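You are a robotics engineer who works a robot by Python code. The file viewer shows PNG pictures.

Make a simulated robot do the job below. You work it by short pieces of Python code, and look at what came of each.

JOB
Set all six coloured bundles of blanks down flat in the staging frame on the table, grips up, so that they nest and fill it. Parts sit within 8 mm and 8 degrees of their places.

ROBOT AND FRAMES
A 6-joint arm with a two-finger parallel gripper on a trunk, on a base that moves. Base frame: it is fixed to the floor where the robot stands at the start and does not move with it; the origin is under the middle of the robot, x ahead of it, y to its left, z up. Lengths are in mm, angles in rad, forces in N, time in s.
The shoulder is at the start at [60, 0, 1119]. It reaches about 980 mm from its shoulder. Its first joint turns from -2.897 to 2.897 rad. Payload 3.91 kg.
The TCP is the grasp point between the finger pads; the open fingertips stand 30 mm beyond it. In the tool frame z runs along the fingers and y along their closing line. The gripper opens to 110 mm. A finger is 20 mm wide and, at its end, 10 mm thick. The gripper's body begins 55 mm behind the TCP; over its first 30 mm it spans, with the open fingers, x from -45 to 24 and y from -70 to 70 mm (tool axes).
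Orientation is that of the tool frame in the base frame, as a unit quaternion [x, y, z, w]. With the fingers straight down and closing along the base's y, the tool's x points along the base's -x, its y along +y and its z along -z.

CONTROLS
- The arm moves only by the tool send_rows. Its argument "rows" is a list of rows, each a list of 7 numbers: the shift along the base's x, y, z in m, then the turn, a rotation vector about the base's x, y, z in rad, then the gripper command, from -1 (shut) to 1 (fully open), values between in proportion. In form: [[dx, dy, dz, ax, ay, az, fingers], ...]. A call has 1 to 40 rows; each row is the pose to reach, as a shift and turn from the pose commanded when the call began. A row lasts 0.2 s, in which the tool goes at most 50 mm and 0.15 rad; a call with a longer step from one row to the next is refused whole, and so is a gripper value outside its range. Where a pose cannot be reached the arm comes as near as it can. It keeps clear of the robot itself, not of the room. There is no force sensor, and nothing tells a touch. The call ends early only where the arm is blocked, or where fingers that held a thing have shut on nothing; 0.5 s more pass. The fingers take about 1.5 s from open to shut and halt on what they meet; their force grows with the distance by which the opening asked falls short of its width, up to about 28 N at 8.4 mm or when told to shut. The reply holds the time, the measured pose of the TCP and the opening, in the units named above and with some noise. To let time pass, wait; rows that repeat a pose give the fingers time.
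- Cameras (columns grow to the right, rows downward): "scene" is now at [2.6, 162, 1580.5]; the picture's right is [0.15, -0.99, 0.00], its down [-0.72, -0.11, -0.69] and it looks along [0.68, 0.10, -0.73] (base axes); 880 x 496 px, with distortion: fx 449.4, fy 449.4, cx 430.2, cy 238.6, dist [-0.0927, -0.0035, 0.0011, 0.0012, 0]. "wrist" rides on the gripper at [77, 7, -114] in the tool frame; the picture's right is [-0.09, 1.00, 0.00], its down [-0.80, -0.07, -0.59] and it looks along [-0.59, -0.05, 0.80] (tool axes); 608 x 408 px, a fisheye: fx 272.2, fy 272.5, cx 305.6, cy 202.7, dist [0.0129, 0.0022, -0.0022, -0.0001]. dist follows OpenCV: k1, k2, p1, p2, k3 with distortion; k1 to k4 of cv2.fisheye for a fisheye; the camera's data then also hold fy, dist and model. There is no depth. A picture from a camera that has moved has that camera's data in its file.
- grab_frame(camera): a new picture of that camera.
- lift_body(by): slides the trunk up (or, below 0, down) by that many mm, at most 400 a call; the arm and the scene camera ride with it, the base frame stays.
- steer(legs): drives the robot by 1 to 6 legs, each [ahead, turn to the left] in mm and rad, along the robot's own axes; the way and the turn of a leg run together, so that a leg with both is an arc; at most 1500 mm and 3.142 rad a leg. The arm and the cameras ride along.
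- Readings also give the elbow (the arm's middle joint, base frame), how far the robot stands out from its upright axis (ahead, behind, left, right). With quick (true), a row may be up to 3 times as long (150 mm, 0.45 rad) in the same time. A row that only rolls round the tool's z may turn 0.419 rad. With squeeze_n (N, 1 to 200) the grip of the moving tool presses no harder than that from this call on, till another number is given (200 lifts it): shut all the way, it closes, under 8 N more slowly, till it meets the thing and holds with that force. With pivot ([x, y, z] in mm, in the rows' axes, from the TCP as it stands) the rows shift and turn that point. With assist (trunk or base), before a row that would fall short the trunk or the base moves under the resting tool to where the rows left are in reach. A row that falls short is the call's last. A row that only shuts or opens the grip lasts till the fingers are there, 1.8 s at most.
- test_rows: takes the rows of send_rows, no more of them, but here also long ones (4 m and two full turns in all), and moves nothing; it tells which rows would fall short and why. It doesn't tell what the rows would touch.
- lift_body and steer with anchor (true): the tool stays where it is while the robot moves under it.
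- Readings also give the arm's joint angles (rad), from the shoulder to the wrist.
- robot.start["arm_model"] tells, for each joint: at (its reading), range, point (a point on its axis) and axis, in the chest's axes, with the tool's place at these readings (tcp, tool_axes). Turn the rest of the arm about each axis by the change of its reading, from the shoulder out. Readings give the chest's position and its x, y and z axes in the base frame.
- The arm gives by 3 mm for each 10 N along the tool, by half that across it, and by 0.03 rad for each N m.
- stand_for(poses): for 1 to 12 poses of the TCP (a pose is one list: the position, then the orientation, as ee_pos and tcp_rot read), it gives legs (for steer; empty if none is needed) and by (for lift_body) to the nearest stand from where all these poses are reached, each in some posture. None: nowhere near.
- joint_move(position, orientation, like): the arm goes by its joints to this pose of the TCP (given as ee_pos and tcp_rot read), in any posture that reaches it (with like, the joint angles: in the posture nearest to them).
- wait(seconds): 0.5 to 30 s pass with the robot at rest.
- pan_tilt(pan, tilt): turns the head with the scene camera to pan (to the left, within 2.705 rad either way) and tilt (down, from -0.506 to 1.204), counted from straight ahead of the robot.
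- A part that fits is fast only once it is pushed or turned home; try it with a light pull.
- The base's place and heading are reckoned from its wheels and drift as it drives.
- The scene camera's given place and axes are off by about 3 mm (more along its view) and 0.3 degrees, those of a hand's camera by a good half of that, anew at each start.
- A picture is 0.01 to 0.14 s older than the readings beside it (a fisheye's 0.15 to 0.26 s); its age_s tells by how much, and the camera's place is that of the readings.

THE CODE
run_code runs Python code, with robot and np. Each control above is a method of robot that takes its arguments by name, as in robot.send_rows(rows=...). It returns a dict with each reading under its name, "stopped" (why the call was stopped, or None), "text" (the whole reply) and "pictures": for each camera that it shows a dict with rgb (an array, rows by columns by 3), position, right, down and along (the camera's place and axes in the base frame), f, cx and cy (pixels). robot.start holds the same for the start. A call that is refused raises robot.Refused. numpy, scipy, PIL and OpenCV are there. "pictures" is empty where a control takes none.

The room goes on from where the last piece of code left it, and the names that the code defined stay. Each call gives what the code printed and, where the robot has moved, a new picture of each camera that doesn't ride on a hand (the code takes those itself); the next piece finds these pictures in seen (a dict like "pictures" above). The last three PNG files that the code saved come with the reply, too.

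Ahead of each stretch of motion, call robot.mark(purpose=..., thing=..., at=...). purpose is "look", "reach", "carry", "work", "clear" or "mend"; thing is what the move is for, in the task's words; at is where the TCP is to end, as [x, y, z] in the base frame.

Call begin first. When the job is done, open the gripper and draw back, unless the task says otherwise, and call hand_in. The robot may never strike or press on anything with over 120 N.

Request:
begin()

```text
The code runs in /workdir/runs/start0.
time_s: 0.0
ee_pos: [449.7, -199.3, 1065.9]
tcp_rot: [0.0, 1.0, -0.001, 0.0]
finger_gap: 110.2
joint angles: [0.473, 0.264, 0.0, 2.058, 0.0, 0.819, -0.473]
elbow: [185.1, -66.0, 1492.8]
trunk travel left (down, up): [-544.0, 66.0]
robot x, y, heading: [4.7, 0.2, -0.002]
stands out: [507.0, 260.0, 263.0, 269.0]
chest position: [-0.7, -0.2, 1119.3]
chest axes: [[1.0, 0.0001, -0.0001], [-0.0001, 1.0, 0.0], [0.0001, 0.0, 1.0]]
head pan, tilt: [0.152, 0.817]
at 0 s; pictures: scene
```

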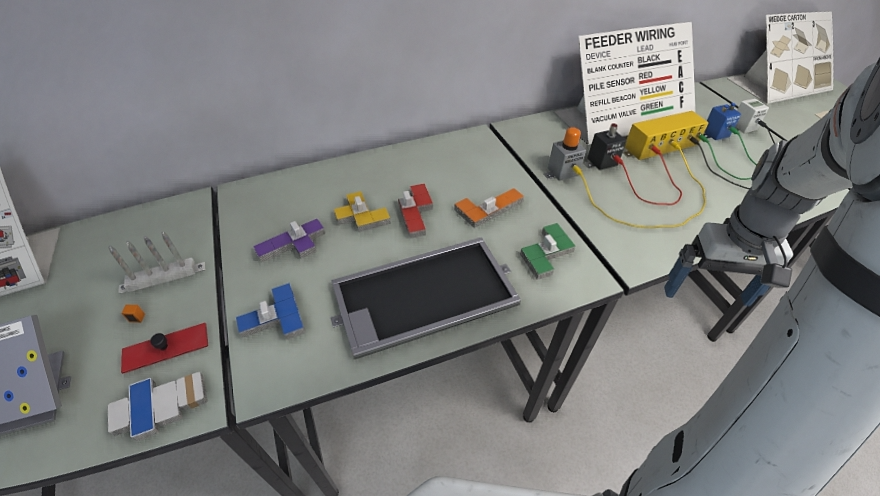

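```python
import cv2, json
from PIL import Image
s=robot.start
print({k:v for k,v in s.items() if k not in('pictures','text')})
p=s['pictures']['scene']
print({k:v for k,v in p.items() if k!='rgb'})
im=Image.fromarray(p['rgb']).crop((220,160,600,380)).resize((1520,880),Image.LANCZOS); im.save('a.png')
r=robot.grab_frame(camera='wrist')
w=r['pictures']['wrist']
print({k:v for k,v in w.items() if k!='rgb'})
Image.fromarray(w['rgb']).save('w.png')
```

```text
{'stopped': None, 'time_s': 0.0, 'ee_pos': [449.7, -199.3, 1065.9], 'tcp_rot': [0.0, 1.0, -0.001, 0.0], 'finger_gap': 110.2, 'joint angles': [0.473, 0.264, 0.0, 2.058, 0.0, 0.819, -0.473], 'elbow': [185.1, -66.0, 1492.8], 'trunk travel left (down, up)': [-544.0, 66.0], 'robot x, y, heading': [4.7, 0.2, -0.002], 'stands out': [507.0, 260.0, 263.0, 269.0], 'chest position': [-0.7, -0.2, 1119.3], 'chest axes': [[1.0, 0.0001, -0.0001], [-0.0001, 1.0, 0.0], [0.0001, 0.0, 1.0]], 'head pan, tilt': [0.152, 0.817], 'arm_model': {'at': [0.47351, 0.26424, 0.0, 2.05809, 0.0, 0.81926, -0.47351], 'range': [[-2.86234, 2.86234], [-1.46608, 2.05949], [0.0, 0.0], [0.03491, 2.56563], [-2.86234, 2.86234], [-2.00713, 2.00713], [-3.00197, 3.00197]], 'point': [[59.9, 0.0, -159.8], [59.9, 0.0, 0.2], [87.8, -14.3, 116.0], [185.3, -64.3, 376.4], [285.3, -115.5, 323.2], [448.9, -199.3, 151.4], [448.9, -199.3, 81.4]], 'axis': [[0.0001, 0.0, -1.0], [0.456, 0.89, 0.0], [0.0, 0.0, 0.0], [0.456, 0.89, 0.0], [0.6503, -0.3332, -0.6827], [0.4559, 0.89, 0.0], [0.0001, 0.0, -1.0]], 'slides': [False, False, False, False, False, False, False], 'tcp': [448.9, -199.3, -53.6], 'tool_axes': [[-1.0, 0.0, -0.0001], [0.0, 1.0, 0.0], [0.0001, 0.0, -1.0]]}}
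{'position': array([   2.6,  162. , 1580.5]), 'right': array([ 0.1508, -0.9886,  0.    ]), 'down': array([-0.7201, -0.1098, -0.6851]), 'along': array([ 0.6773,  0.1033, -0.7285]), 'f': 449.4, 'cx': 430.2, 'cy': 238.6, 'fy': 449.4, 'dist': array([-0.0927, -0.0035,  0.0011,  0.0012,  0.    ]), 'model': 'radial', 'age_s': 0.031}
{'position': array([ 372.5, -193. , 1179.3]), 'right': array([ 8.90e-02,  9.96e-01, -2.00e-04]), 'down': array([ 0.8004, -0.0714,  0.5953]), 'along': array([ 0.5929, -0.0532, -0.8036]), 'f': 272.2, 'cx': 305.6, 'cy': 202.7, 'fy': 272.5, 'dist': array([ 0.0129,  0.0022, -0.0022, -0.0001]), 'model': 'fisheye', 'age_s': 0.176}
at 0 s; pictures: a.png, w.png
```

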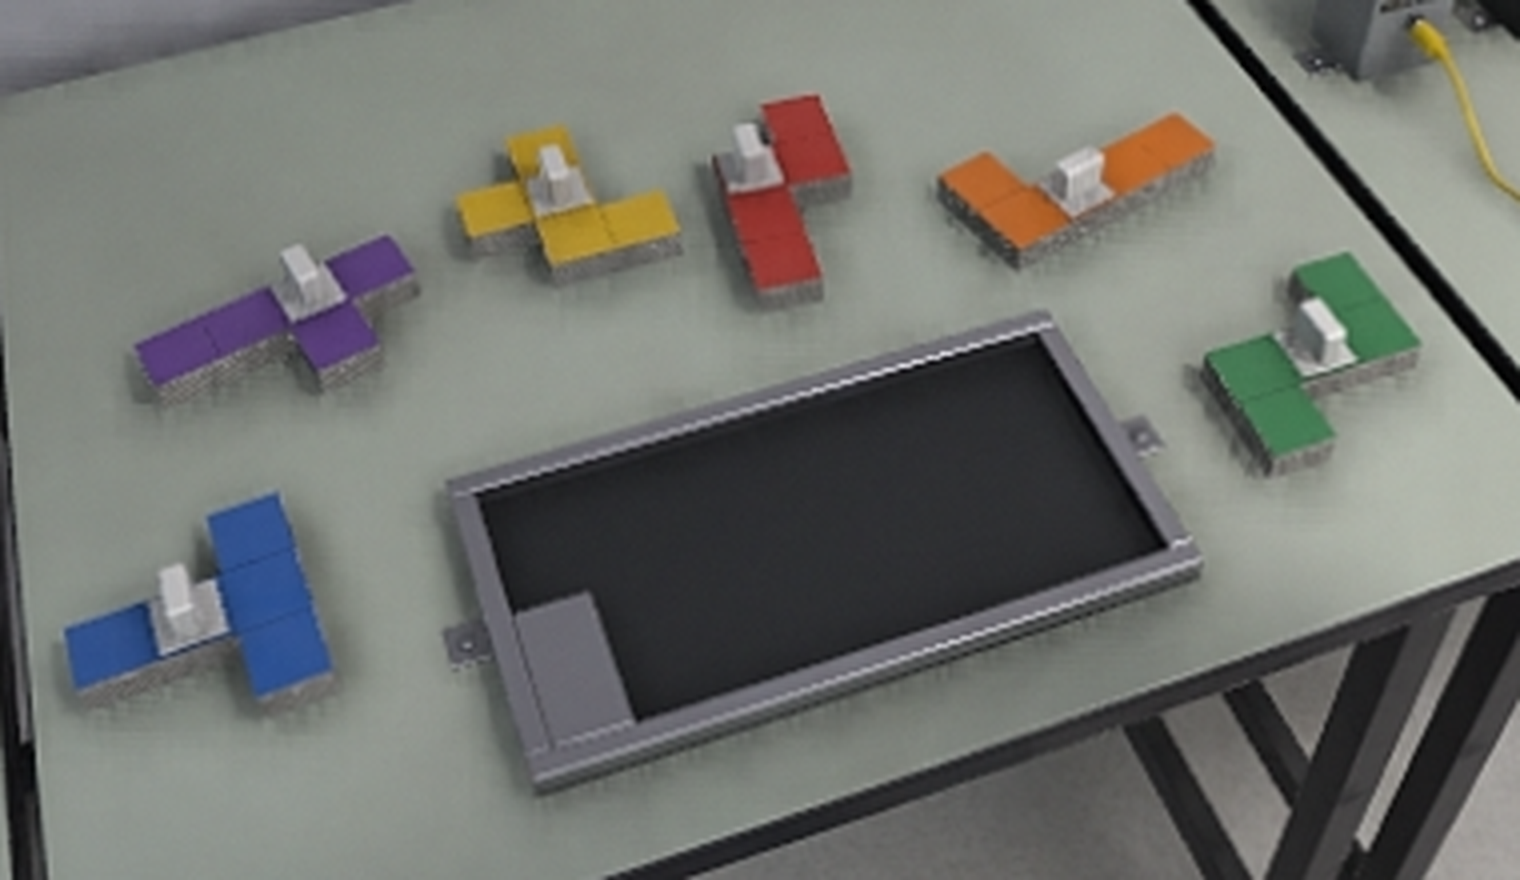

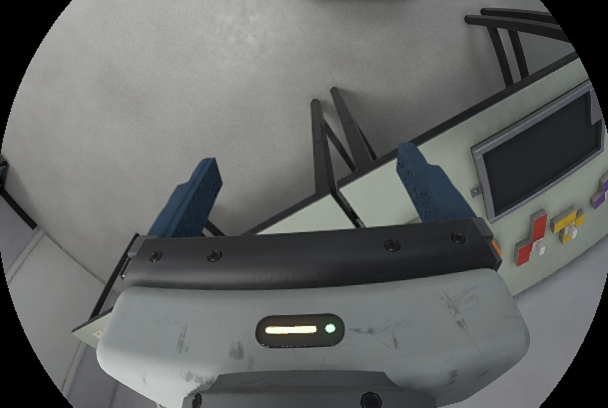

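```python
def avg(cam,n=8):
    ps=[robot.grab_frame(camera=cam)['pictures'][cam] for _ in range(n)]
    q=dict(ps[-1]); q['rgb']=np.mean([x['rgb'].astype(float) for x in ps],0).round().astype(np.uint8)
    for k in ('position','right','down','along'): q[k]=np.mean([x[k] for x in ps],0)
    return q
def Rm(c):
    R=np.array([c['right'],c['down'],c['along']],float)
    u,_,vt=np.linalg.svd(R); return u@vt
def Km(c): return np.array([[c['f'],0,c['cx']],[0,c['fy'],c['cy']],[0,0,1.]])
def proj(c,P):
    P=np.asarray(P,float); sh=P.shape[:-1]
    X=(P.reshape(-1,3)-c['position'])@Rm(c).T
    d=np.array(c['dist'],float)
    if c['model']=='fisheye':
        r=np.hypot(X[:,0],X[:,1]); th=np.arctan2(r,X[:,2])
        td=th*(1+d[0]*th**2+d[1]*th**4+d[2]*th**6+d[3]*th**8)
        x=X[:,0]/np.maximum(r,1e-9)*td; y=X[:,1]/np.maximum(r,1e-9)*td
    else:
        a=X[:,0]/X[:,2]; b=X[:,1]/X[:,2]; r2=a*a+b*b
        k=1+d[0]*r2+d[1]*r2**2+d[4]*r2**3
        x=a*k+2*d[2]*a*b+d[3]*(r2+2*a*a); y=b*k+d[2]*(r2+2*b*b)+2*d[3]*a*b
    return np.stack([c['f']*x+c['cx'],c['fy']*y+c['cy']],-1).reshape(sh+(2,))
def ray(c,uv):
    uv=np.asarray(uv,float).reshape(-1,1,2)
    if c['model']=='fisheye':
        n=cv2.fisheye.undistortPoints(uv,Km(c),np.array(c['dist'],float))
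    else:
        n=cv2.undistortPointsIter(uv,Km(c),np.array(c['dist'],float),None,None,(3,50,1e-9))
    n=n.reshape(-1,2); v=np.c_[n,np.ones(len(n))]@Rm(c)
    return v/np.linalg.norm(v,axis=1,keepdims=True)
def onz(c,uv,z):
    v=ray(c,uv); t=(z-c['position'][2])/v[:,2]; return c['position']+v*t[:,None]
def tri(obs):
    A=np.zeros((3,3));b=np.zeros(3)
    for c,uv in obs:
        v=ray(c,uv)[0]; M=np.eye(3)-np.outer(v,v); A+=M; b+=M@c['position']
    X=np.linalg.solve(A,b)
    return X,[np.round(proj(c,X)-uv,1) for c,uv in obs]
def zoom(c,box,k,name):
    Image.fromarray(c['rgb']).crop(box).resize(((box[2]-box[0])*k,(box[3]-box[1])*k),Image.BICUBIC).save(name)
S0=avg('scene'); W0=avg('wrist')
zoom(W0,(450,60,608,290),5,'w.png')
zoom(S0,(320,170,590,370),5,'a.png')
```

```text
at 0 s; pictures: w.png, a.png
```

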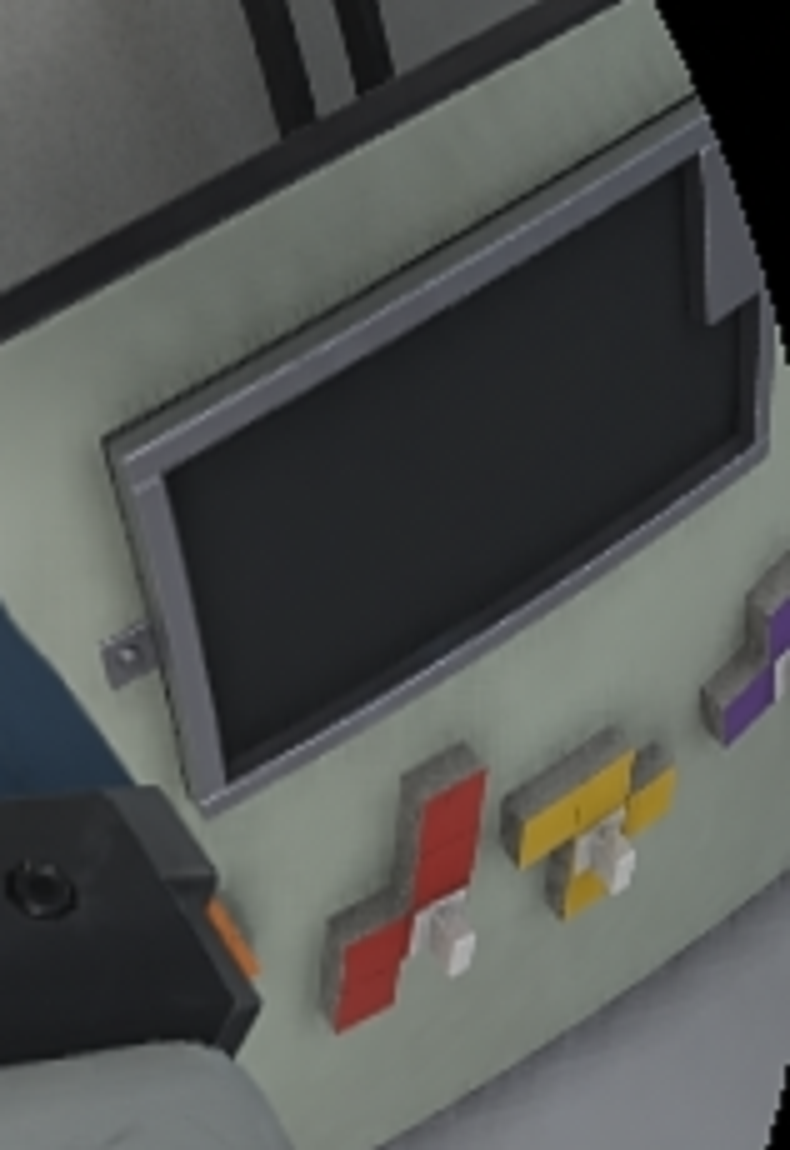

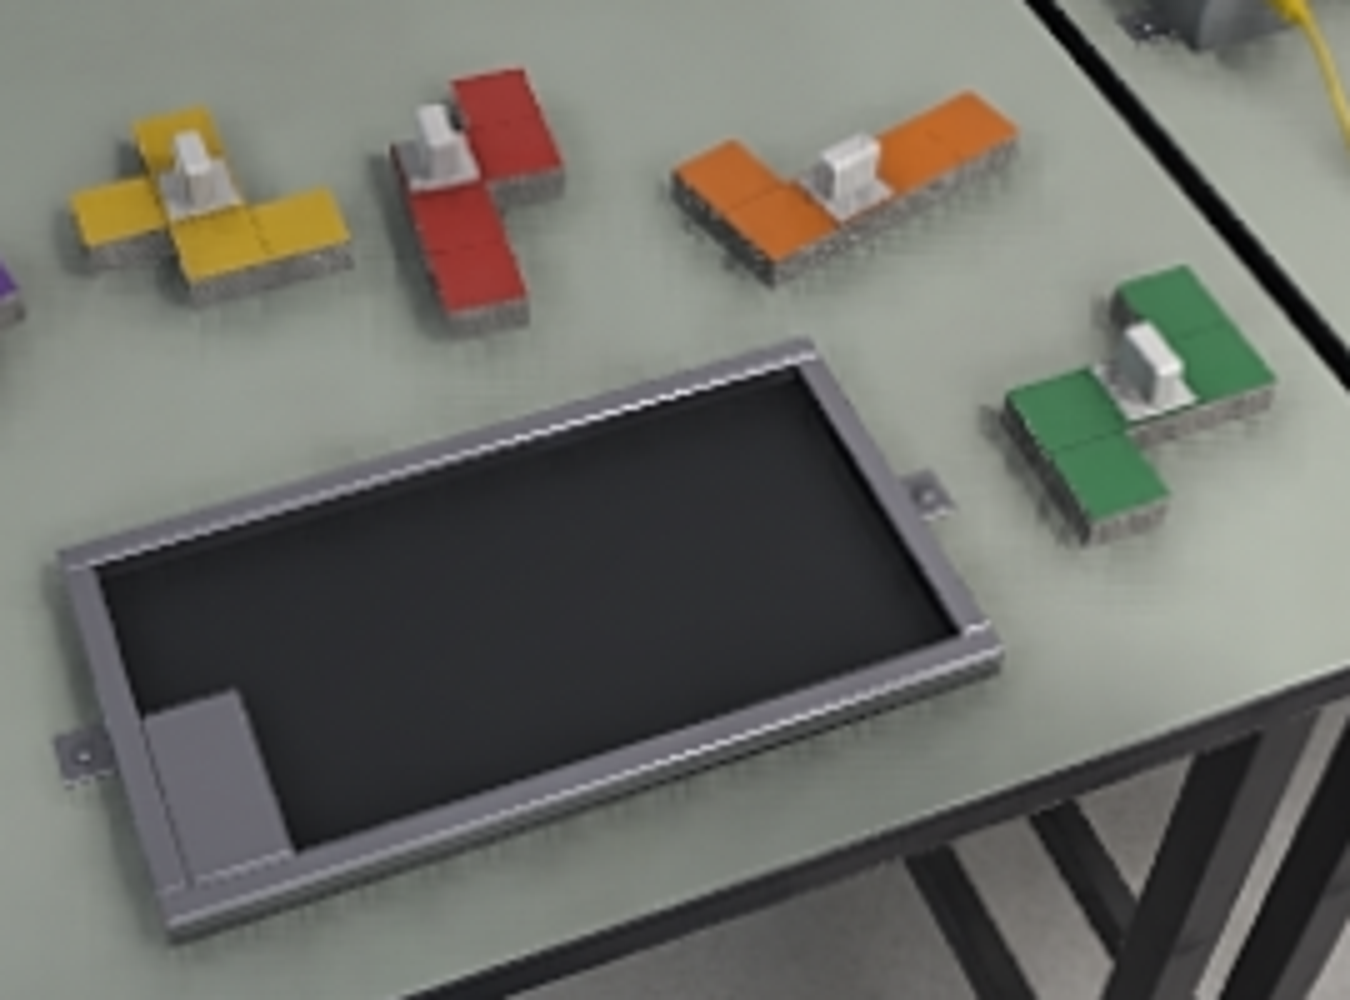

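```python
def zs(x,y): return np.array([320+x/5-0.5,170+y/5-0.5])
def zw(x,y): return np.array([450+x/5-0.5,60+y/5-0.5])
pairs={'bolt':((928,495),(127,658)),'in_nr':((962,632),(163,475)),'in_fr':((802,368),(226,783)),'in_fl':((97,570),(755,440)),'blk':((237,689),(709,324)),
'red_nl':((447,313),(487,769)),'red_nr':((526,297),(425,802)),'red_fr':((523,69),(336,1034)),'red_r':((563,168),(345,947)),
'yel_nr':((351,238),(521,824)),'yel_fr':((331,187),(520,868)),'yel_nl':((190,282),(634,750)),'redgrip':((436,123),(460,955)),'yelgrip':((194,150),(622,872))}
for k,(a,b) in pairs.items():
    X,e=tri([(S0,zs(*a)),(W0,zw(*b))]); print(k,X.round(1),e)
```

```text
bolt [642.6  93.9 819.3] [array([-0. ,  1.2]), array([0.3, 1.4])]
in_nr [560.6  78.1 832.5] [array([0.1, 1.4]), array([0.5, 1.7])]
in_fr [698.1 154.7 832.1] [array([-0.1,  1.1]), array([0.1, 1.3])]
in_fl [538.9 437.3 832.6] [array([-0. ,  0.9]), array([0.2, 0.9])]
blk [489.4 364.3 832.5] [array([0.1, 1.1]), array([0.3, 1.1])]
red_nl [706.7 319.4 834.3] [array([-0.1,  0.8]), array([0.1, 0.8])]
red_nr [722.5 285.  833.7] [array([-0.1,  1. ]), array([0.1, 1. ])]
red_fr [884.2 313.  834.1] [array([-0.2,  1. ]), array([-0.,  1.])]
red_r [814.1 281.5 832.8] [array([-0.2,  0.9]), array([0., 1.])]
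yel_nr [748.9 374.1 833.1] [array([-0.2,  1.1]), array([0.1, 1.1])]
yel_fr [778.3 390.4 836.3] [array([-0.2,  1.4]), array([0.1, 1.3])]
yel_nl [708.1 442.1 835.1] [array([-0.1,  0.7]), array([0.1, 0.7])]
redgrip [807.7 343.2 858.4] [array([-0.3,  1.3]), array([0. , 1.3])]
yelgrip [770.6 454.4 859.3] [array([-0.2,  1.2]), array([0.1, 1.2])]
at 0 s; pictures: none, as the robot has not moved
```

```python
def rect(c,z,cen,ang,wh,res=0.5,img=None):
    # top view: picture up = direction ang, right = ang-90deg
    W,H=int(wh[0]/res),int(wh[1]/res)
    u=(np.arange(W)-W/2)*res; v=(H/2-np.arange(H))*res
    U,V=np.meshgrid(u,v)
    f=np.array([np.cos(ang),np.sin(ang)]); r=np.array([np.sin(ang),-np.cos(ang)])
    P=np.stack([cen[0]+U*r[0]+V*f[0],cen[1]+U*r[1]+V*f[1],np.full(U.shape,z)],-1)
    uv=proj(c,P).astype(np.float32)
    return cv2.remap(c['rgb'] if img is None else img,uv[...,0],uv[...,1],cv2.INTER_CUBIC)
A0=np.radians(29.3)
Image.fromarray(rect(S0,834,(620,295),A0,(900,600),0.6)).save('a.png')
```

```text
at 0 s; pictures: a.png
```

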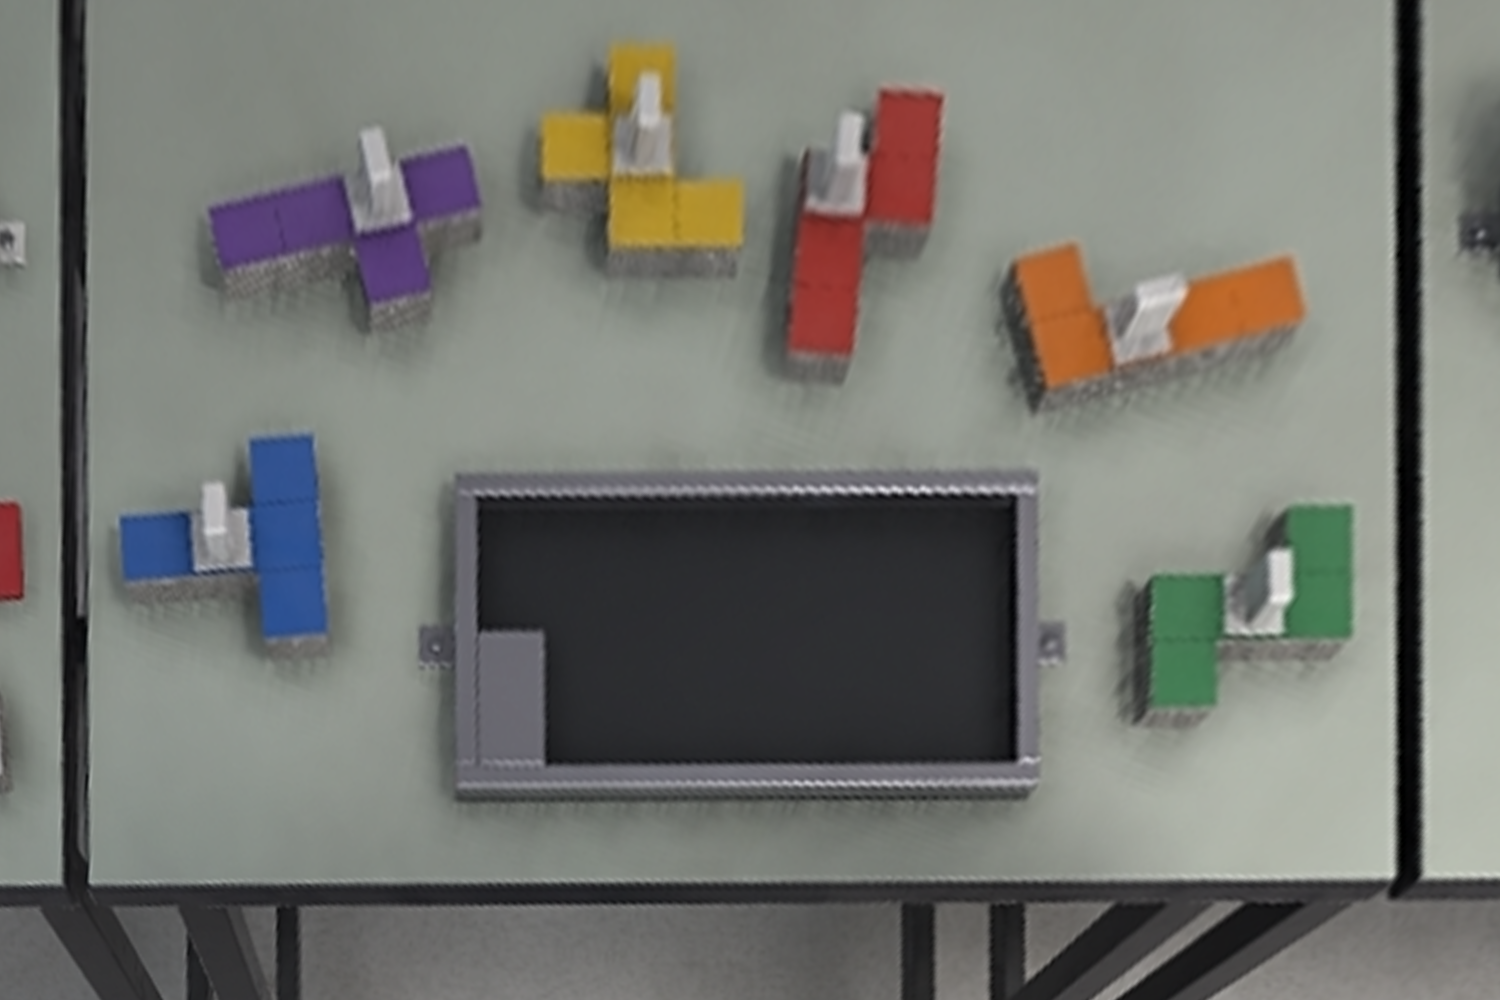

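```python
shapes={'blue':[(0,0),(-1,0),(1,0),(1,1),(1,-1)],'purple':[(0,0),(-1,0),(-2,0),(1,0),(0,-1)],'yellow':[(0,0),(0,1),(-1,0),(0,-1),(1,-1)],
'red':[(0,0),(0,-1),(0,-2),(1,0),(1,1)],'orange':[(0,0),(-1,0),(-1,1),(1,0),(2,0)],'green':[(0,0),(-1,0),(-1,-1),(1,0),(1,1)]}
def rotk(c,k):
    for _ in range(k%4): c=[(-y,x) for x,y in c]
    return c
free={(u,v) for u in range(8) for v in range(4)}-{(0,0),(0,1)}
sols=[]
def solve(free,left,cur):
    if not left: sols.append(dict(cur)); return
    t=min(free)
    for n in left:
        for k in range(4):
            c=rotk(shapes[n],k); m=min(c); o=(t[0]-m[0],t[1]-m[1])
            cs={(x+o[0],y+o[1]) for x,y in c}
            if cs<=free: solve(free-cs,[l for l in left if l!=n],cur+[(n,(o,k))])
solve(free,list(shapes),[])
for so in sols:
    print(so)
    g=[['#']*8 for _ in range(4)]
    for n,(o,k) in so.items():
        for x,y in rotk(shapes[n],k): g[y+o[1]][x+o[0]]=n[0].upper() if (x,y)==(0,0) else n[0]
    print('\n'.join(' '.join(r) for r in g[::-1]))
```

```text
{'green': ((1, 1), 1), 'red': ((2, 3), 3), 'yellow': ((3, 1), 1), 'orange': ((5, 3), 2), 'blue': ((5, 1), 3), 'purple': ((7, 1), 3)}
r r R o o O o p
g g r r y b o p
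# G y Y y B p P
# g g y b b b p
{'green': ((1, 1), 3), 'red': ((2, 3), 3), 'yellow': ((3, 1), 1), 'orange': ((5, 3), 2), 'blue': ((5, 1), 3), 'purple': ((7, 1), 3)}
r r R o o O o p
g g r r y b o p
# G y Y y B p P
# g g y b b b p
at 0 s; pictures: none, as the robot has not moved
```

```python
from scipy.spatial.transform import Rotation as Rot
from scipy.optimize import least_squares
from scipy.ndimage import map_coordinates, gaussian_filter1d
R0=np.diag([-1.,1,-1])
def quat(psi): return (Rot.from_euler('z',psi)*Rot.from_matrix(R0)).as_quat()
def R2(a): return np.array([[np.cos(a),-np.sin(a)],[np.sin(a),np.cos(a)]])
# pose (x,y,a): a = heading of local v axis; local u axis = a-90deg
def l2w(pose,p): return np.asarray(p,float)@R2(pose[2]-np.pi/2).T+np.asarray(pose[:2])
def w2l(pose,p): return (np.asarray(p,float)-np.asarray(pose[:2]))@R2(pose[2]-np.pi/2)
def px2w(x,y): return l2w((620,295,A0),((x-750)*.6,(500-y)*.6))
pose={n:np.r_[px2w(x,y),A0+np.radians(a)] for n,(x,y,a) in dict(blue=(222,541,3.5),purple=(378,198,13),yellow=(642,146,0),red=(835,187,-4),orange=(1133,330,16),green=(1251,606,0),frame=(747,630,0)).items()}
sol=sols[0]
def target(n,fr=None):
    fr=pose['frame'] if fr is None else fr
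    o,k=sol[n]; return np.r_[l2w(fr,((o[0]-3.5)*40,(o[1]-1.5)*40)),fr[2]+{1:1,2:2,3:-1}[k]*np.pi/2]
goff={n:0. for n in shapes}; goff['orange']=-np.pi/2
PP=[]
for n in shapes:
    t=target(n); print(n,pose[n].round(2),t.round(2))
    PP+=[[*pose[n][:2],870,*quat(pose[n][2]+goff[n])],[*t[:2],872,*quat(t[2]+goff[n])]]
print(robot.stand_for(poses=np.array(PP).tolist())['text'])
for z in (200,300,400): print(z,onz(S0,[(410,492),(435,478),(590,494)],z).round())
print('feet',onz(S0,[(529,420),(553,410)],0).round())
print('edge',onz(S0,[(236,423),(623,291)],816).round())
```

```text
blue [443.51 559.23   0.57] [563.02 196.29  -1.06]
purple [668.79 578.32   0.74] [602.17 126.52  -1.06]
yellow [7.7352e+02 4.5545e+02 5.1000e-01] [523.87 266.05   2.08]
red [8.0873e+02 3.4243e+02 4.4000e-01] [574.06 340.08  -1.06]
orange [8.2141e+02 1.4452e+02 7.9000e-01] [632.78 235.44   3.65]
green [7.1164e+02 1.7300e+00 5.1000e-01] [484.72 335.82   2.08]
legs: [[0.0, 0.983], [270.4, 0.0], [0.0, -0.983]]
by: 0.0
200 [[ 311.  267.  200.]
 [ 359.  203.  200.]
 [ 374. -238.  200.]]
300 [[ 288.  259.  300.]
 [ 333.  200.  300.]
 [ 347. -209.  300.]]
400 [[ 266.  252.  400.]
 [ 307.  197.  400.]
 [ 320. -180.  400.]]
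feet [[ 652.  -93.    0.]
 [ 700. -179.    0.]]
edge [[ 230.  537.  816.]
 [ 624. -160.  816.]]
at 0 s; pictures: scene
```

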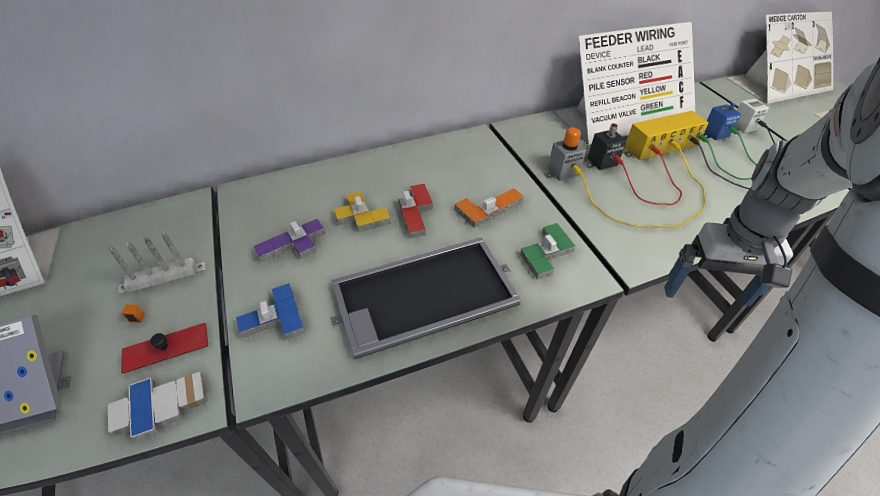

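```python
for d in (330,620,660,690,720,750):
    for z in (868,950):
        print(d,z,robot.test_rows(rows=[[(60+d-449.7)/1e3,.1993,(z-1065.9)/1e3,0,0,0,0]])['text'].replace('\n',' | '))
```

```text
330 868 every row is in reach
330 950 every row is in reach
620 868 every row is in reach
620 950 every row is in reach
660 868 every row is in reach
660 950 every row is in reach
690 868 every row is in reach
690 950 every row is in reach
720 868 every row is in reach
720 950 every row is in reach
750 868 every row is in reach
750 950 every row is in reach
at 0 s; pictures: scene
```

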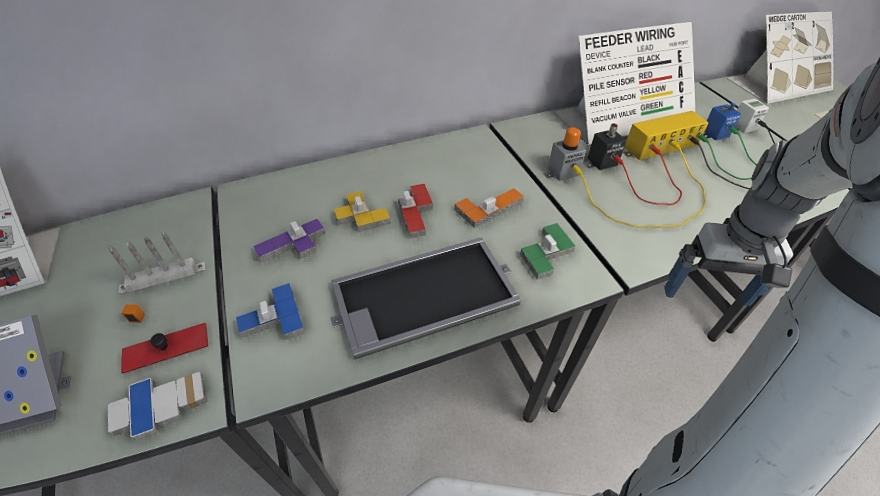

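```python
robot.mark(purpose='reach',thing='green bundle of blanks',at=[625,82,1066])
r=robot.steer(legs=[[145,0.513]]); print(r['text'])
S1=avg('scene'); W1=avg('wrist'); zoom(W1,(0,0,608,408),2,'w.png')
```

```text
time_s: 2.5
ee_pos: [638.4, 80.2, 1065.0]
tcp_rot: [-0.261, 0.965, -0.001, 0.001]
finger_gap: 110.2
joint angles: [0.473, 0.265, 0.0, 2.058, 0.0, 0.82, -0.473]
elbow: [341.3, 65.0, 1495.6]
trunk travel left (down, up): [-544.0, 66.0]
robot x, y, heading: [152.8, 24.6, 0.526]
stands out: [508.0, 260.0, 263.0, 270.0]
chest position: [150.9, 25.0, 1118.7]
chest axes: [[0.863, 0.5052, -0.0003], [-0.5052, 0.863, 0.0], [0.0003, 0.0001, 1.0]]
head pan, tilt: [0.152, 0.817]
at 2 s; pictures: scene, w.png
```

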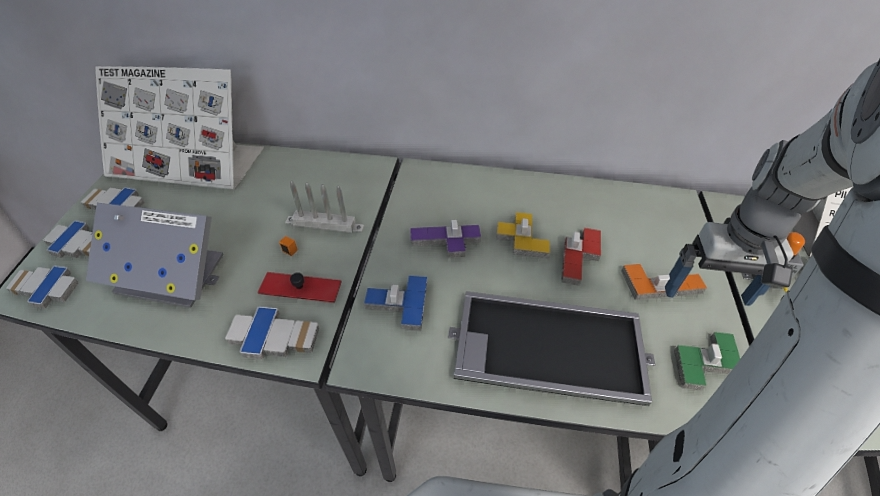

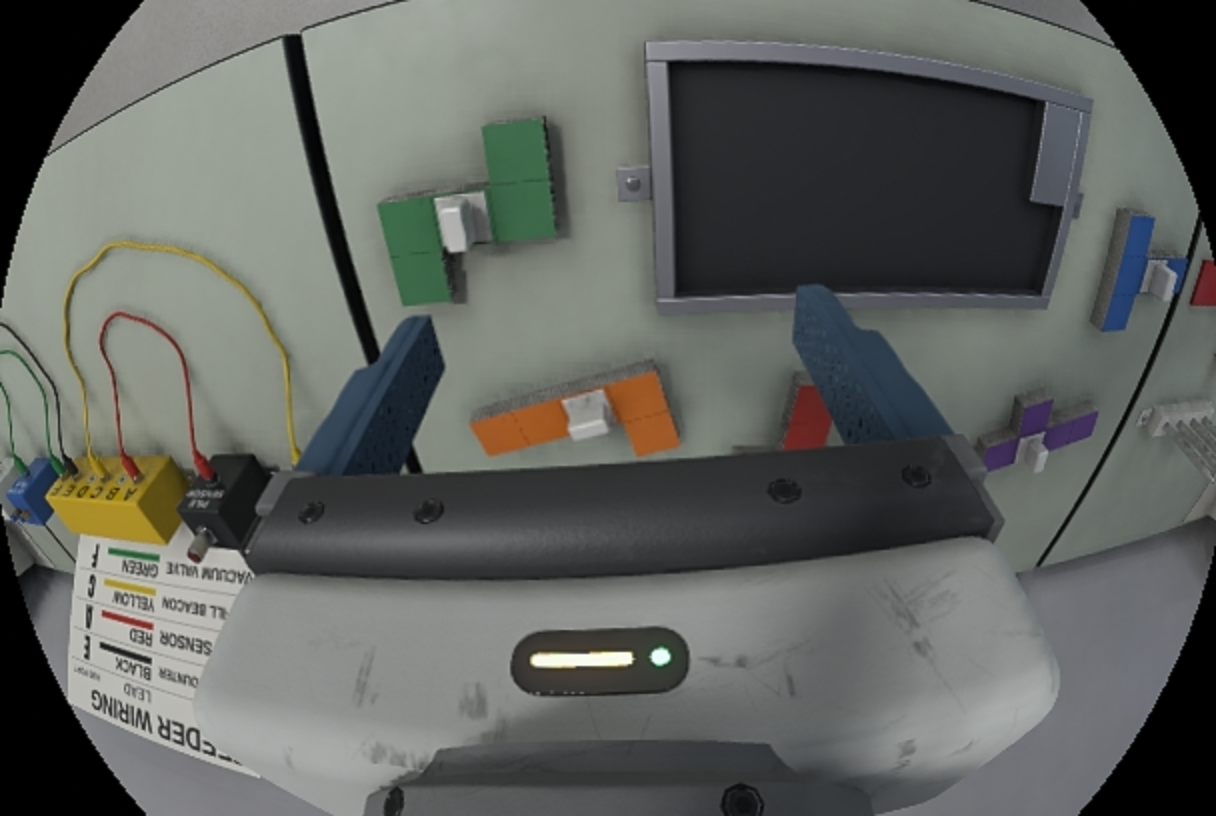

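```python
def outline(cells):
    cs=set(cells); E=[]
    for (x,y) in cells:
        for d in ((1,0),(-1,0),(0,1),(0,-1)):
            if (x+d[0],y+d[1]) not in cs and (x,y)!=(0,0):
                t=np.array([-d[1],d[0]])
                for s_ in np.arange(-15,15.1,2.5):
                    E.append([*(np.array([x,y])*40+np.array(d)*20+t*s_),*d])
    return np.array(E,float)
OUT={n:outline(c) for n,c in shapes.items()}
# frame: inner top edge, normal points from the rim to the hollow
E=[]
for u in np.arange(-154,155,4.):
    E.append([u,80,0,-1])
    if u>-114: E.append([u,-80,0,1])
for v in np.arange(-74,75,4.):
    E.append([160,v,-1,0])
    if v>5: E.append([-160,v,1,0])
OUT['frame']=np.array(E,float)
COL={'blue':(35,85,165),'purple':(95,50,145),'yellow':(205,165,35),'red':(170,42,42),'orange':(210,105,35),'green':(48,125,70)}
def feat(c,n):
    a=c['rgb'].astype(float)
    if n=='frame': return a.mean(2)
    d=np.array(COL[n],float); d-=d.mean(); d/=np.linalg.norm(d); return a@d
def measure(c,n,ps,z,sh,rng=3.,E=None,T=None,minc=25):
    E=OUT[n] if E is None else E
    F=feat(c,n)
    def P(q):
        X=np.c_[l2w(ps,q),np.full(len(q),z)]
        return proj(c,X)
    q=E[:,:2]-E[:,2:]*sh; t=np.c_[-E[:,3],E[:,2]]
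    p0=P(q); pt=P(q+t)-p0; pn=P(q+E[:,2:])-p0
    nn=np.c_[-pt[:,1],pt[:,0]]; nn/=np.linalg.norm(nn,axis=1,keepdims=True)
    sc=(nn*pn).sum(1); nn*=np.sign(sc)[:,None]; sc=abs(sc)
    ss=np.arange(-rng-3,rng+3.01,.1); out=[]
    H,W=F.shape
    for i in range(len(E)):
        pts=p0[i]+ss[:,None]*nn[i]
        if pts.min()<1 or pts[:,0].max()>W-2 or pts[:,1].max()>H-2: continue
        if c['model']=='fisheye' and np.hypot(*(p0[i]-[304,204]))>294: continue
        pr=map_coordinates(F,[pts[:,1],pts[:,0]],order=1)
        g=-gaussian_filter1d(pr,7,order=1,mode='nearest')
        j=30+np.argmax(g[30:-30])
        if j in(30,len(ss)-31): continue
        if pr[j-22]-pr[j+22]<minc: continue
        out.append([*E[i],*pts[j],sc[i]])
    return np.array(out).reshape(-1,7)
def resid(c,M,ps,z,sh):
    q=w2l(ps,onz(c,M[:,4:6],z)[:,:2])
    return (((q-M[:,:2])*M[:,2:4]).sum(1)+sh)*M[:,6]
def fit1(c,n,ps,z,sh=1.,freez=False,rngs=(6,3,1.5),verbose=True):
    x=np.r_[ps,z,sh]
    for rg in rngs:
        M=measure(c,n,x[:3],x[3],x[4],rg)
        if len(M)<15: print(n,'few'); return None,None
        f=lambda y: np.r_[resid(c,M,y[:3],y[3],y[4]),(y[3]-z)*(0.01 if freez else 100),(y[4]-sh)*.3]
        x=least_squares(f,x,loss='cauchy',f_scale=.15*rg+.1,x_scale=[1,1,.01,1,1]).x
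    e=resid(c,M,x[:3],x[3],x[4])
    if verbose: print(f'{n:7s} x {x[0]:.2f} y {x[1]:.2f} a {np.degrees(x[2]):.2f} z {x[3]:.2f} sh {x[4]:.2f} n {len(M)} mad {np.median(abs(e)):.2f}')
    return x,M
np.set_printoptions(suppress=True,precision=3,linewidth=150)
F0={n:fit1(S0,n,pose[n],834 if n!='frame' else 832.5,rngs=(3,2,1.5))[0] for n in pose}
a=rect(S1,834,(620,295),A0,(900,600),0.6); b=rect(W1,834,(620,295),A0,(900,600),0.6)
Image.fromarray(a).save('a.png'); Image.fromarray(b).save('w.png')
```

```text
blue    x 443.44 y 559.75 a 33.55 z 834.00 sh 0.59 n 130 mad 0.10
purple  x 667.67 y 578.61 a 42.90 z 834.00 sh 0.49 n 143 mad 0.09
yellow  x 773.50 y 455.59 a 29.41 z 834.00 sh 0.35 n 143 mad 0.10
red     x 810.14 y 343.08 a 24.12 z 834.00 sh 0.52 n 130 mad 0.09
orange  x 821.59 y 143.74 a 44.08 z 834.00 sh 0.47 n 125 mad 0.08
green   x 711.92 y 1.54 a 29.40 z 834.00 sh 0.25 n 127 mad 0.19
frame   x 553.18 y 257.99 a 29.58 z 832.50 sh 1.15 n 201 mad 0.10
at 2 s; pictures: a.png, w.png
```

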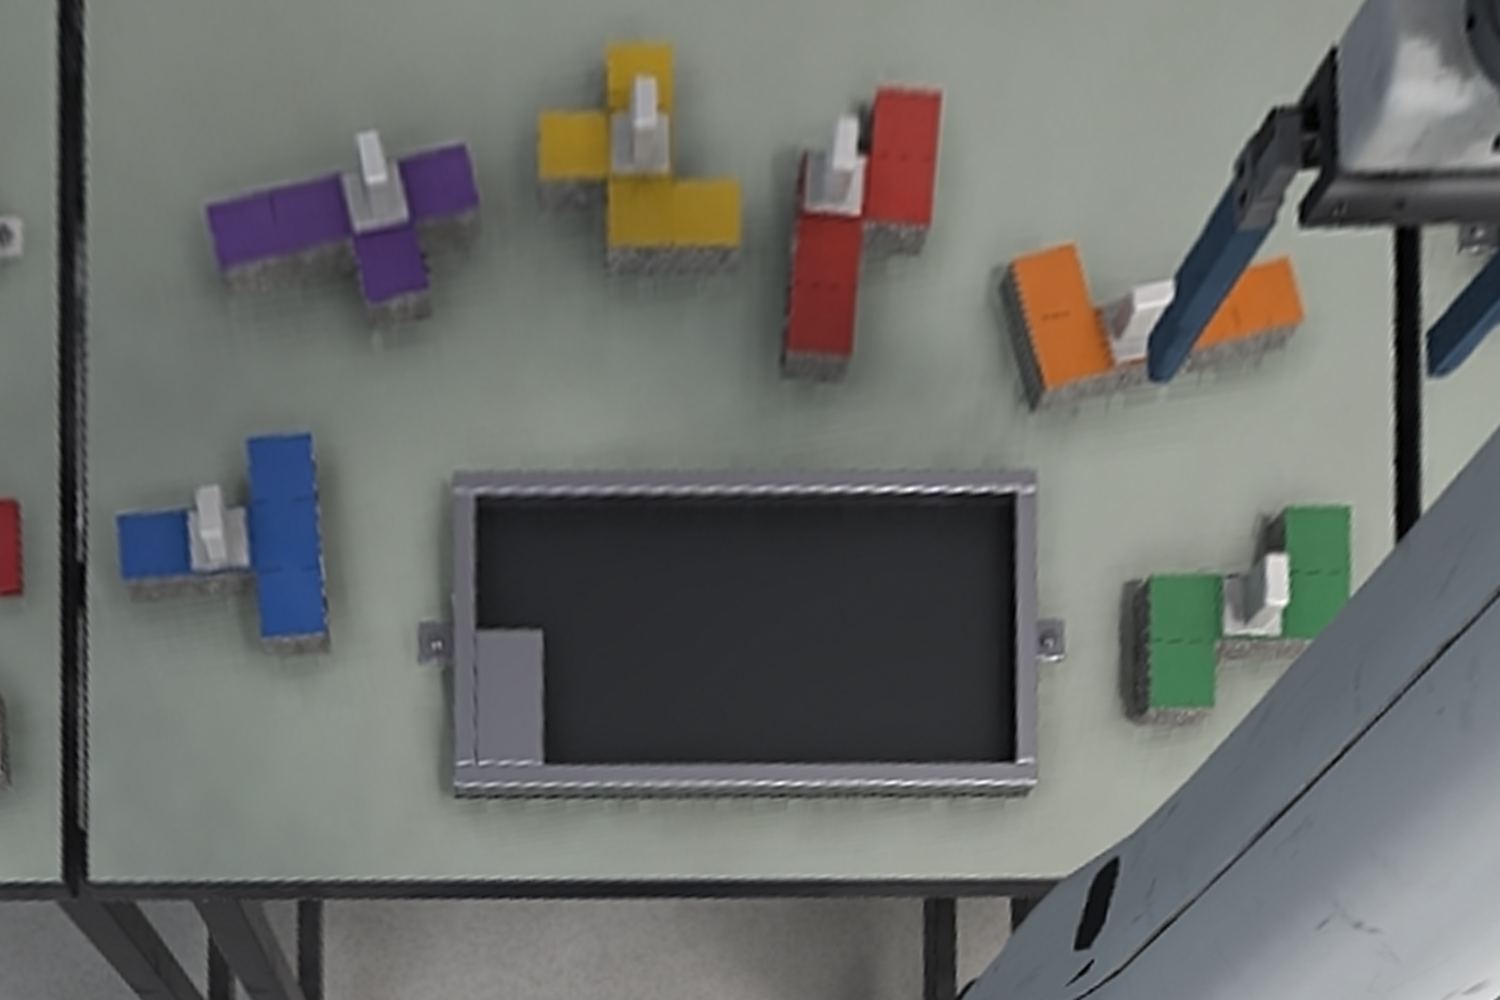

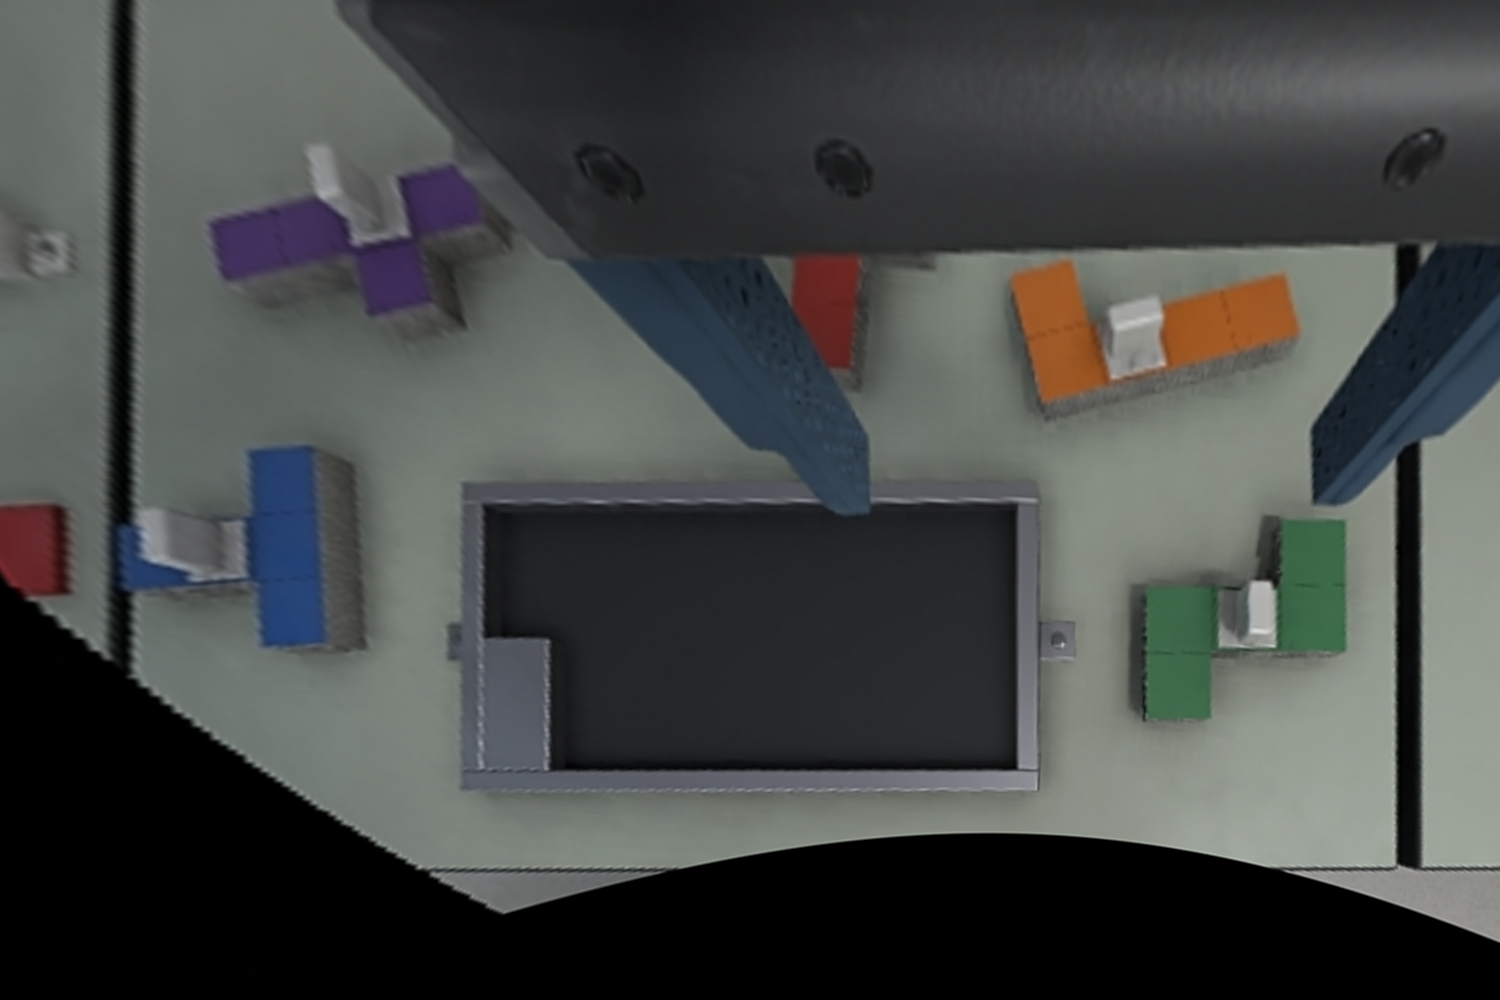

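```python
for i in range(4):
    r=robot.grab_frame(camera='wrist'); w=r['pictures']['wrist']; print({k:v for k,v in r.items() if k not in('pictures','text')},w['position'],w['right'].tolist(),w['along'].tolist())
zz=lambda n: 834 if n!='frame' else 832.5
print('S1'); FS1={n:fit1(S1,n,F0[n][:3],zz(n),sh=.7,rngs=(3,2,1.5)) for n in pose}
fv=np.array([np.cos(A0),np.sin(A0),0])
print('W1'); FW1={n:fit1(W1,n,F0[n][:3]-fv*(8 if n!='frame' else 5),zz(n),sh=.7,rngs=(4,2,1.5),freez=True) for n in ('green','orange','frame','blue','purple')}
print('W0'); FW0={n:fit1(W0,n,F0[n][:3]-fv*3,zz(n),sh=.7,rngs=(4,2,1.5),freez=False) for n in ('red','yellow','frame')}
FS0={n:fit1(S0,n,F0[n][:3],zz(n),sh=.7,rngs=(2,1.5),verbose=False) for n in pose}
zoom(W1,(170,10,370,170),7,'w.png')
```

```text
{'stopped': None, 'taken': ''} [ 569.6   46.7 1179.6] [-0.4279, 0.9038, -0.0019] [0.538, 0.2531, -0.804]
{'stopped': None, 'taken': ''} [ 569.6   46.7 1179.6] [-0.4279, 0.9038, -0.0019] [0.538, 0.2531, -0.804]
{'stopped': None, 'taken': ''} [ 569.6   46.7 1179.6] [-0.4279, 0.9038, -0.0019] [0.538, 0.2531, -0.804]
{'stopped': None, 'taken': ''} [ 569.6   46.7 1179.6] [-0.4279, 0.9038, -0.0019] [0.538, 0.2531, -0.804]
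S1
blue    x 443.36 y 561.01 a 33.53 z 834.00 sh 0.53 n 130 mad 0.10
purple  x 667.65 y 580.02 a 42.78 z 834.00 sh 0.39 n 143 mad 0.10
yellow  x 773.26 y 456.96 a 29.39 z 834.00 sh 0.40 n 143 mad 0.10
red     x 809.88 y 344.21 a 24.19 z 834.00 sh 0.47 n 130 mad 0.08
orange  x 821.19 y 144.46 a 44.04 z 834.00 sh 0.43 n 110 mad 0.11
green   x 710.66 y 2.13 a 28.97 z 834.00 sh 0.38 n 115 mad 0.16
frame   x 553.03 y 258.96 a 29.58 z 832.50 sh 1.45 n 201 mad 0.09
W1
green few
orange few
frame few
blue few
purple few
W0
red few
yellow few
frame few
at 2 s; pictures: w.png
```

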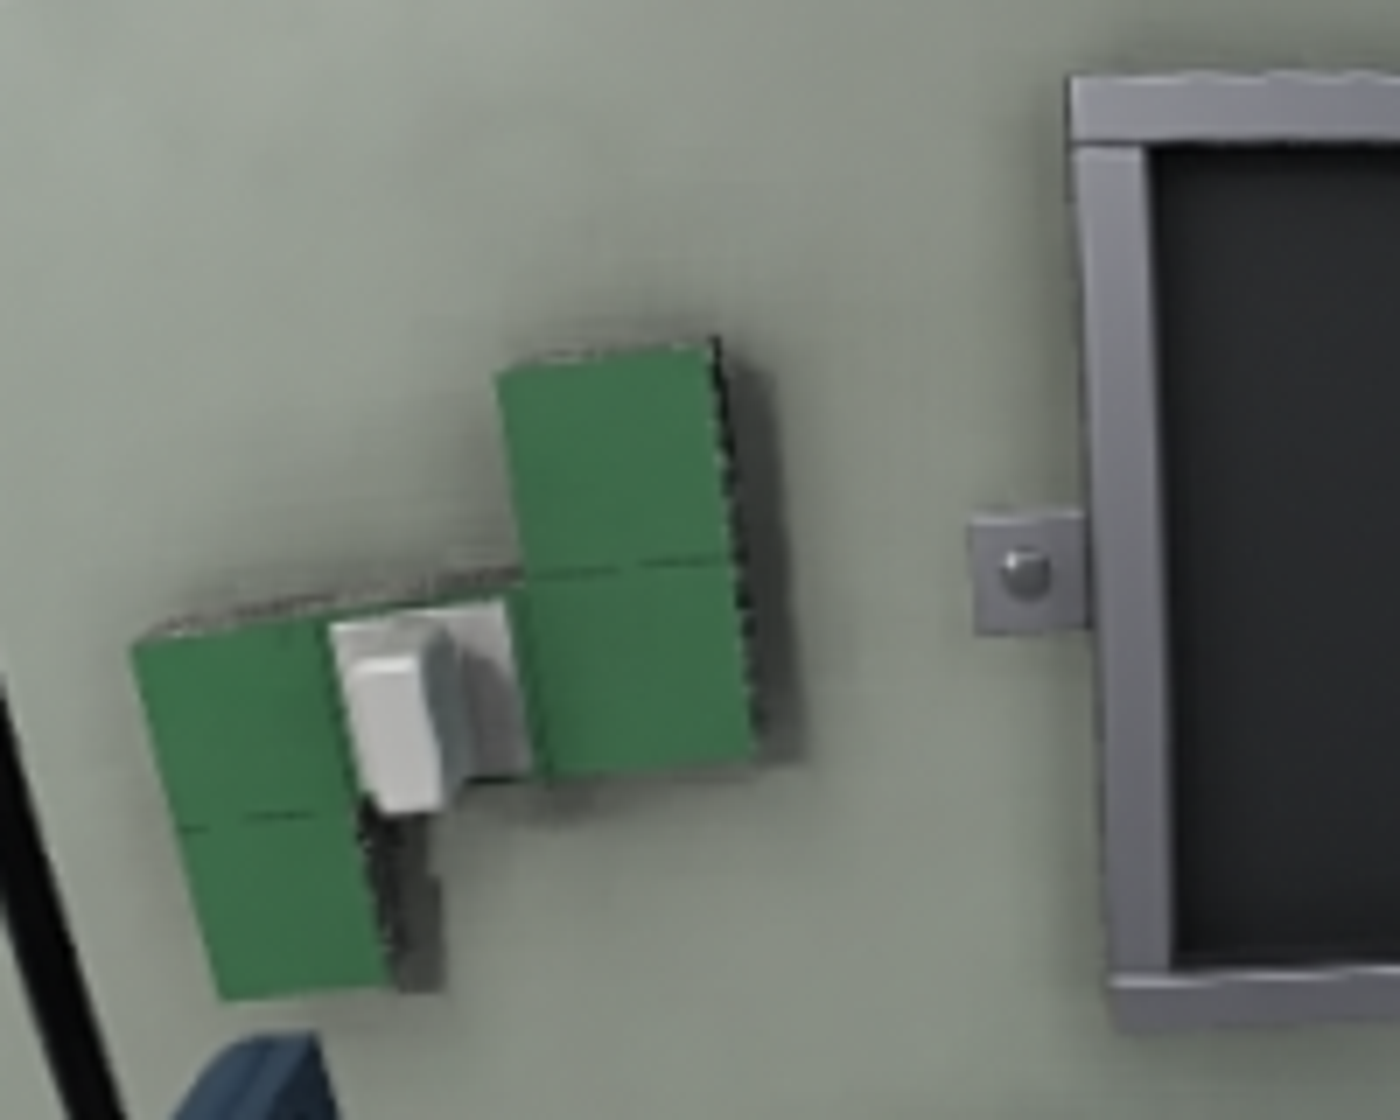

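```python
ps=F0['green'][:3]-fv*8
print(ps, proj(W1,[[*ps[:2],834]]))
M=measure(W1,'green',ps,834,.7,4); print(M.shape)
F=feat(W1,'green'); print(F[75,235:280].round())
p0=proj(W1,np.c_[l2w(ps,OUT['green'][:,:2]),np.full(len(OUT['green']),834)]); print(p0[:3], np.hypot(*(p0[0]-[304,204])))
```

```text
[704.942  -2.373   0.513] [[229.04  109.089]]
(109, 7)
[ 5.  5.  5.  4.  5.  6. 10. 18. 27. 31. 33. 32. 32. 32. 33. 33. 33. 33. 33. 34. 34. 33. 33. 32. 32. 32. 32. 32. 32. 32. 33. 33. 33. 33. 33. 32. 28.
 20. 12.  6.  3.  2.  2.  3.  2.]
[[274.646 114.83 ]
 [274.423 113.052]
 [274.201 111.266]] 93.87734444184625
at 2 s; pictures: none, as the robot has not moved
```

```python
def ray(c,uv):
    uv=np.asarray(uv,float).reshape(-1,2); d=np.array(c['dist'],float)
    x=(uv[:,0]-c['cx'])/c['f']; y=(uv[:,1]-c['cy'])/c['fy']
    if c['model']=='fisheye':
        td=np.maximum(np.hypot(x,y),1e-9); th=td.copy()
        for _ in range(8): th=td/(1+d[0]*th**2+d[1]*th**4+d[2]*th**6+d[3]*th**8)
        v=np.c_[x/td*np.sin(th),y/td*np.sin(th),np.cos(th)]
    else:
        a,b=x.copy(),y.copy()
        for _ in range(15):
            r2=a*a+b*b; k=1+d[0]*r2+d[1]*r2**2
            a,b=(x-2*d[2]*a*b-d[3]*(r2+2*a*a))/k,(y-d[2]*(r2+2*b*b)-2*d[3]*a*b)/k
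        v=np.c_[a,b,np.ones(len(a))]
    v=v@Rm(c); return v/np.linalg.norm(v,axis=1,keepdims=True)
measure.__defaults__=(3.,None,None,15)
print('W1'); FW1={n:fit1(W1,n,F0[n][:3]-fv*(8 if n!='frame' else 5),zz(n),sh=.7,rngs=(4,2,1.5),freez=True) for n in ('green','orange','frame','blue','purple')}
print('W0'); FW0={n:fit1(W0,n,F0[n][:3]-fv*3,zz(n),sh=.7,rngs=(4,2,1.5),freez=False) for n in ('red','yellow','frame')}
```

```text
W1
green   x 701.85 y 1.34 a 29.32 z 837.98 sh 1.02 n 130 mad 0.10
orange  x 809.39 y 140.15 a 44.01 z 838.26 sh 1.07 n 130 mad 0.05
frame   x 548.56 y 255.11 a 29.37 z 833.61 sh 0.28 n 194 mad 0.10
blue    x 438.75 y 554.19 a 33.12 z 836.44 sh 0.97 n 105 mad 0.04
purple  x 659.49 y 568.45 a 42.65 z 837.76 sh 1.25 n 135 mad 0.09
W0
red     x 802.50 y 340.42 a 23.69 z 834.00 sh 0.68 n 130 mad 0.10
yellow  x 767.37 y 453.46 a 29.26 z 834.00 sh 0.24 n 130 mad 0.11
frame   x 548.35 y 254.08 a 29.16 z 832.50 sh -0.18 n 171 mad 0.10
at 2 s; pictures: none, as the robot has not moved
```

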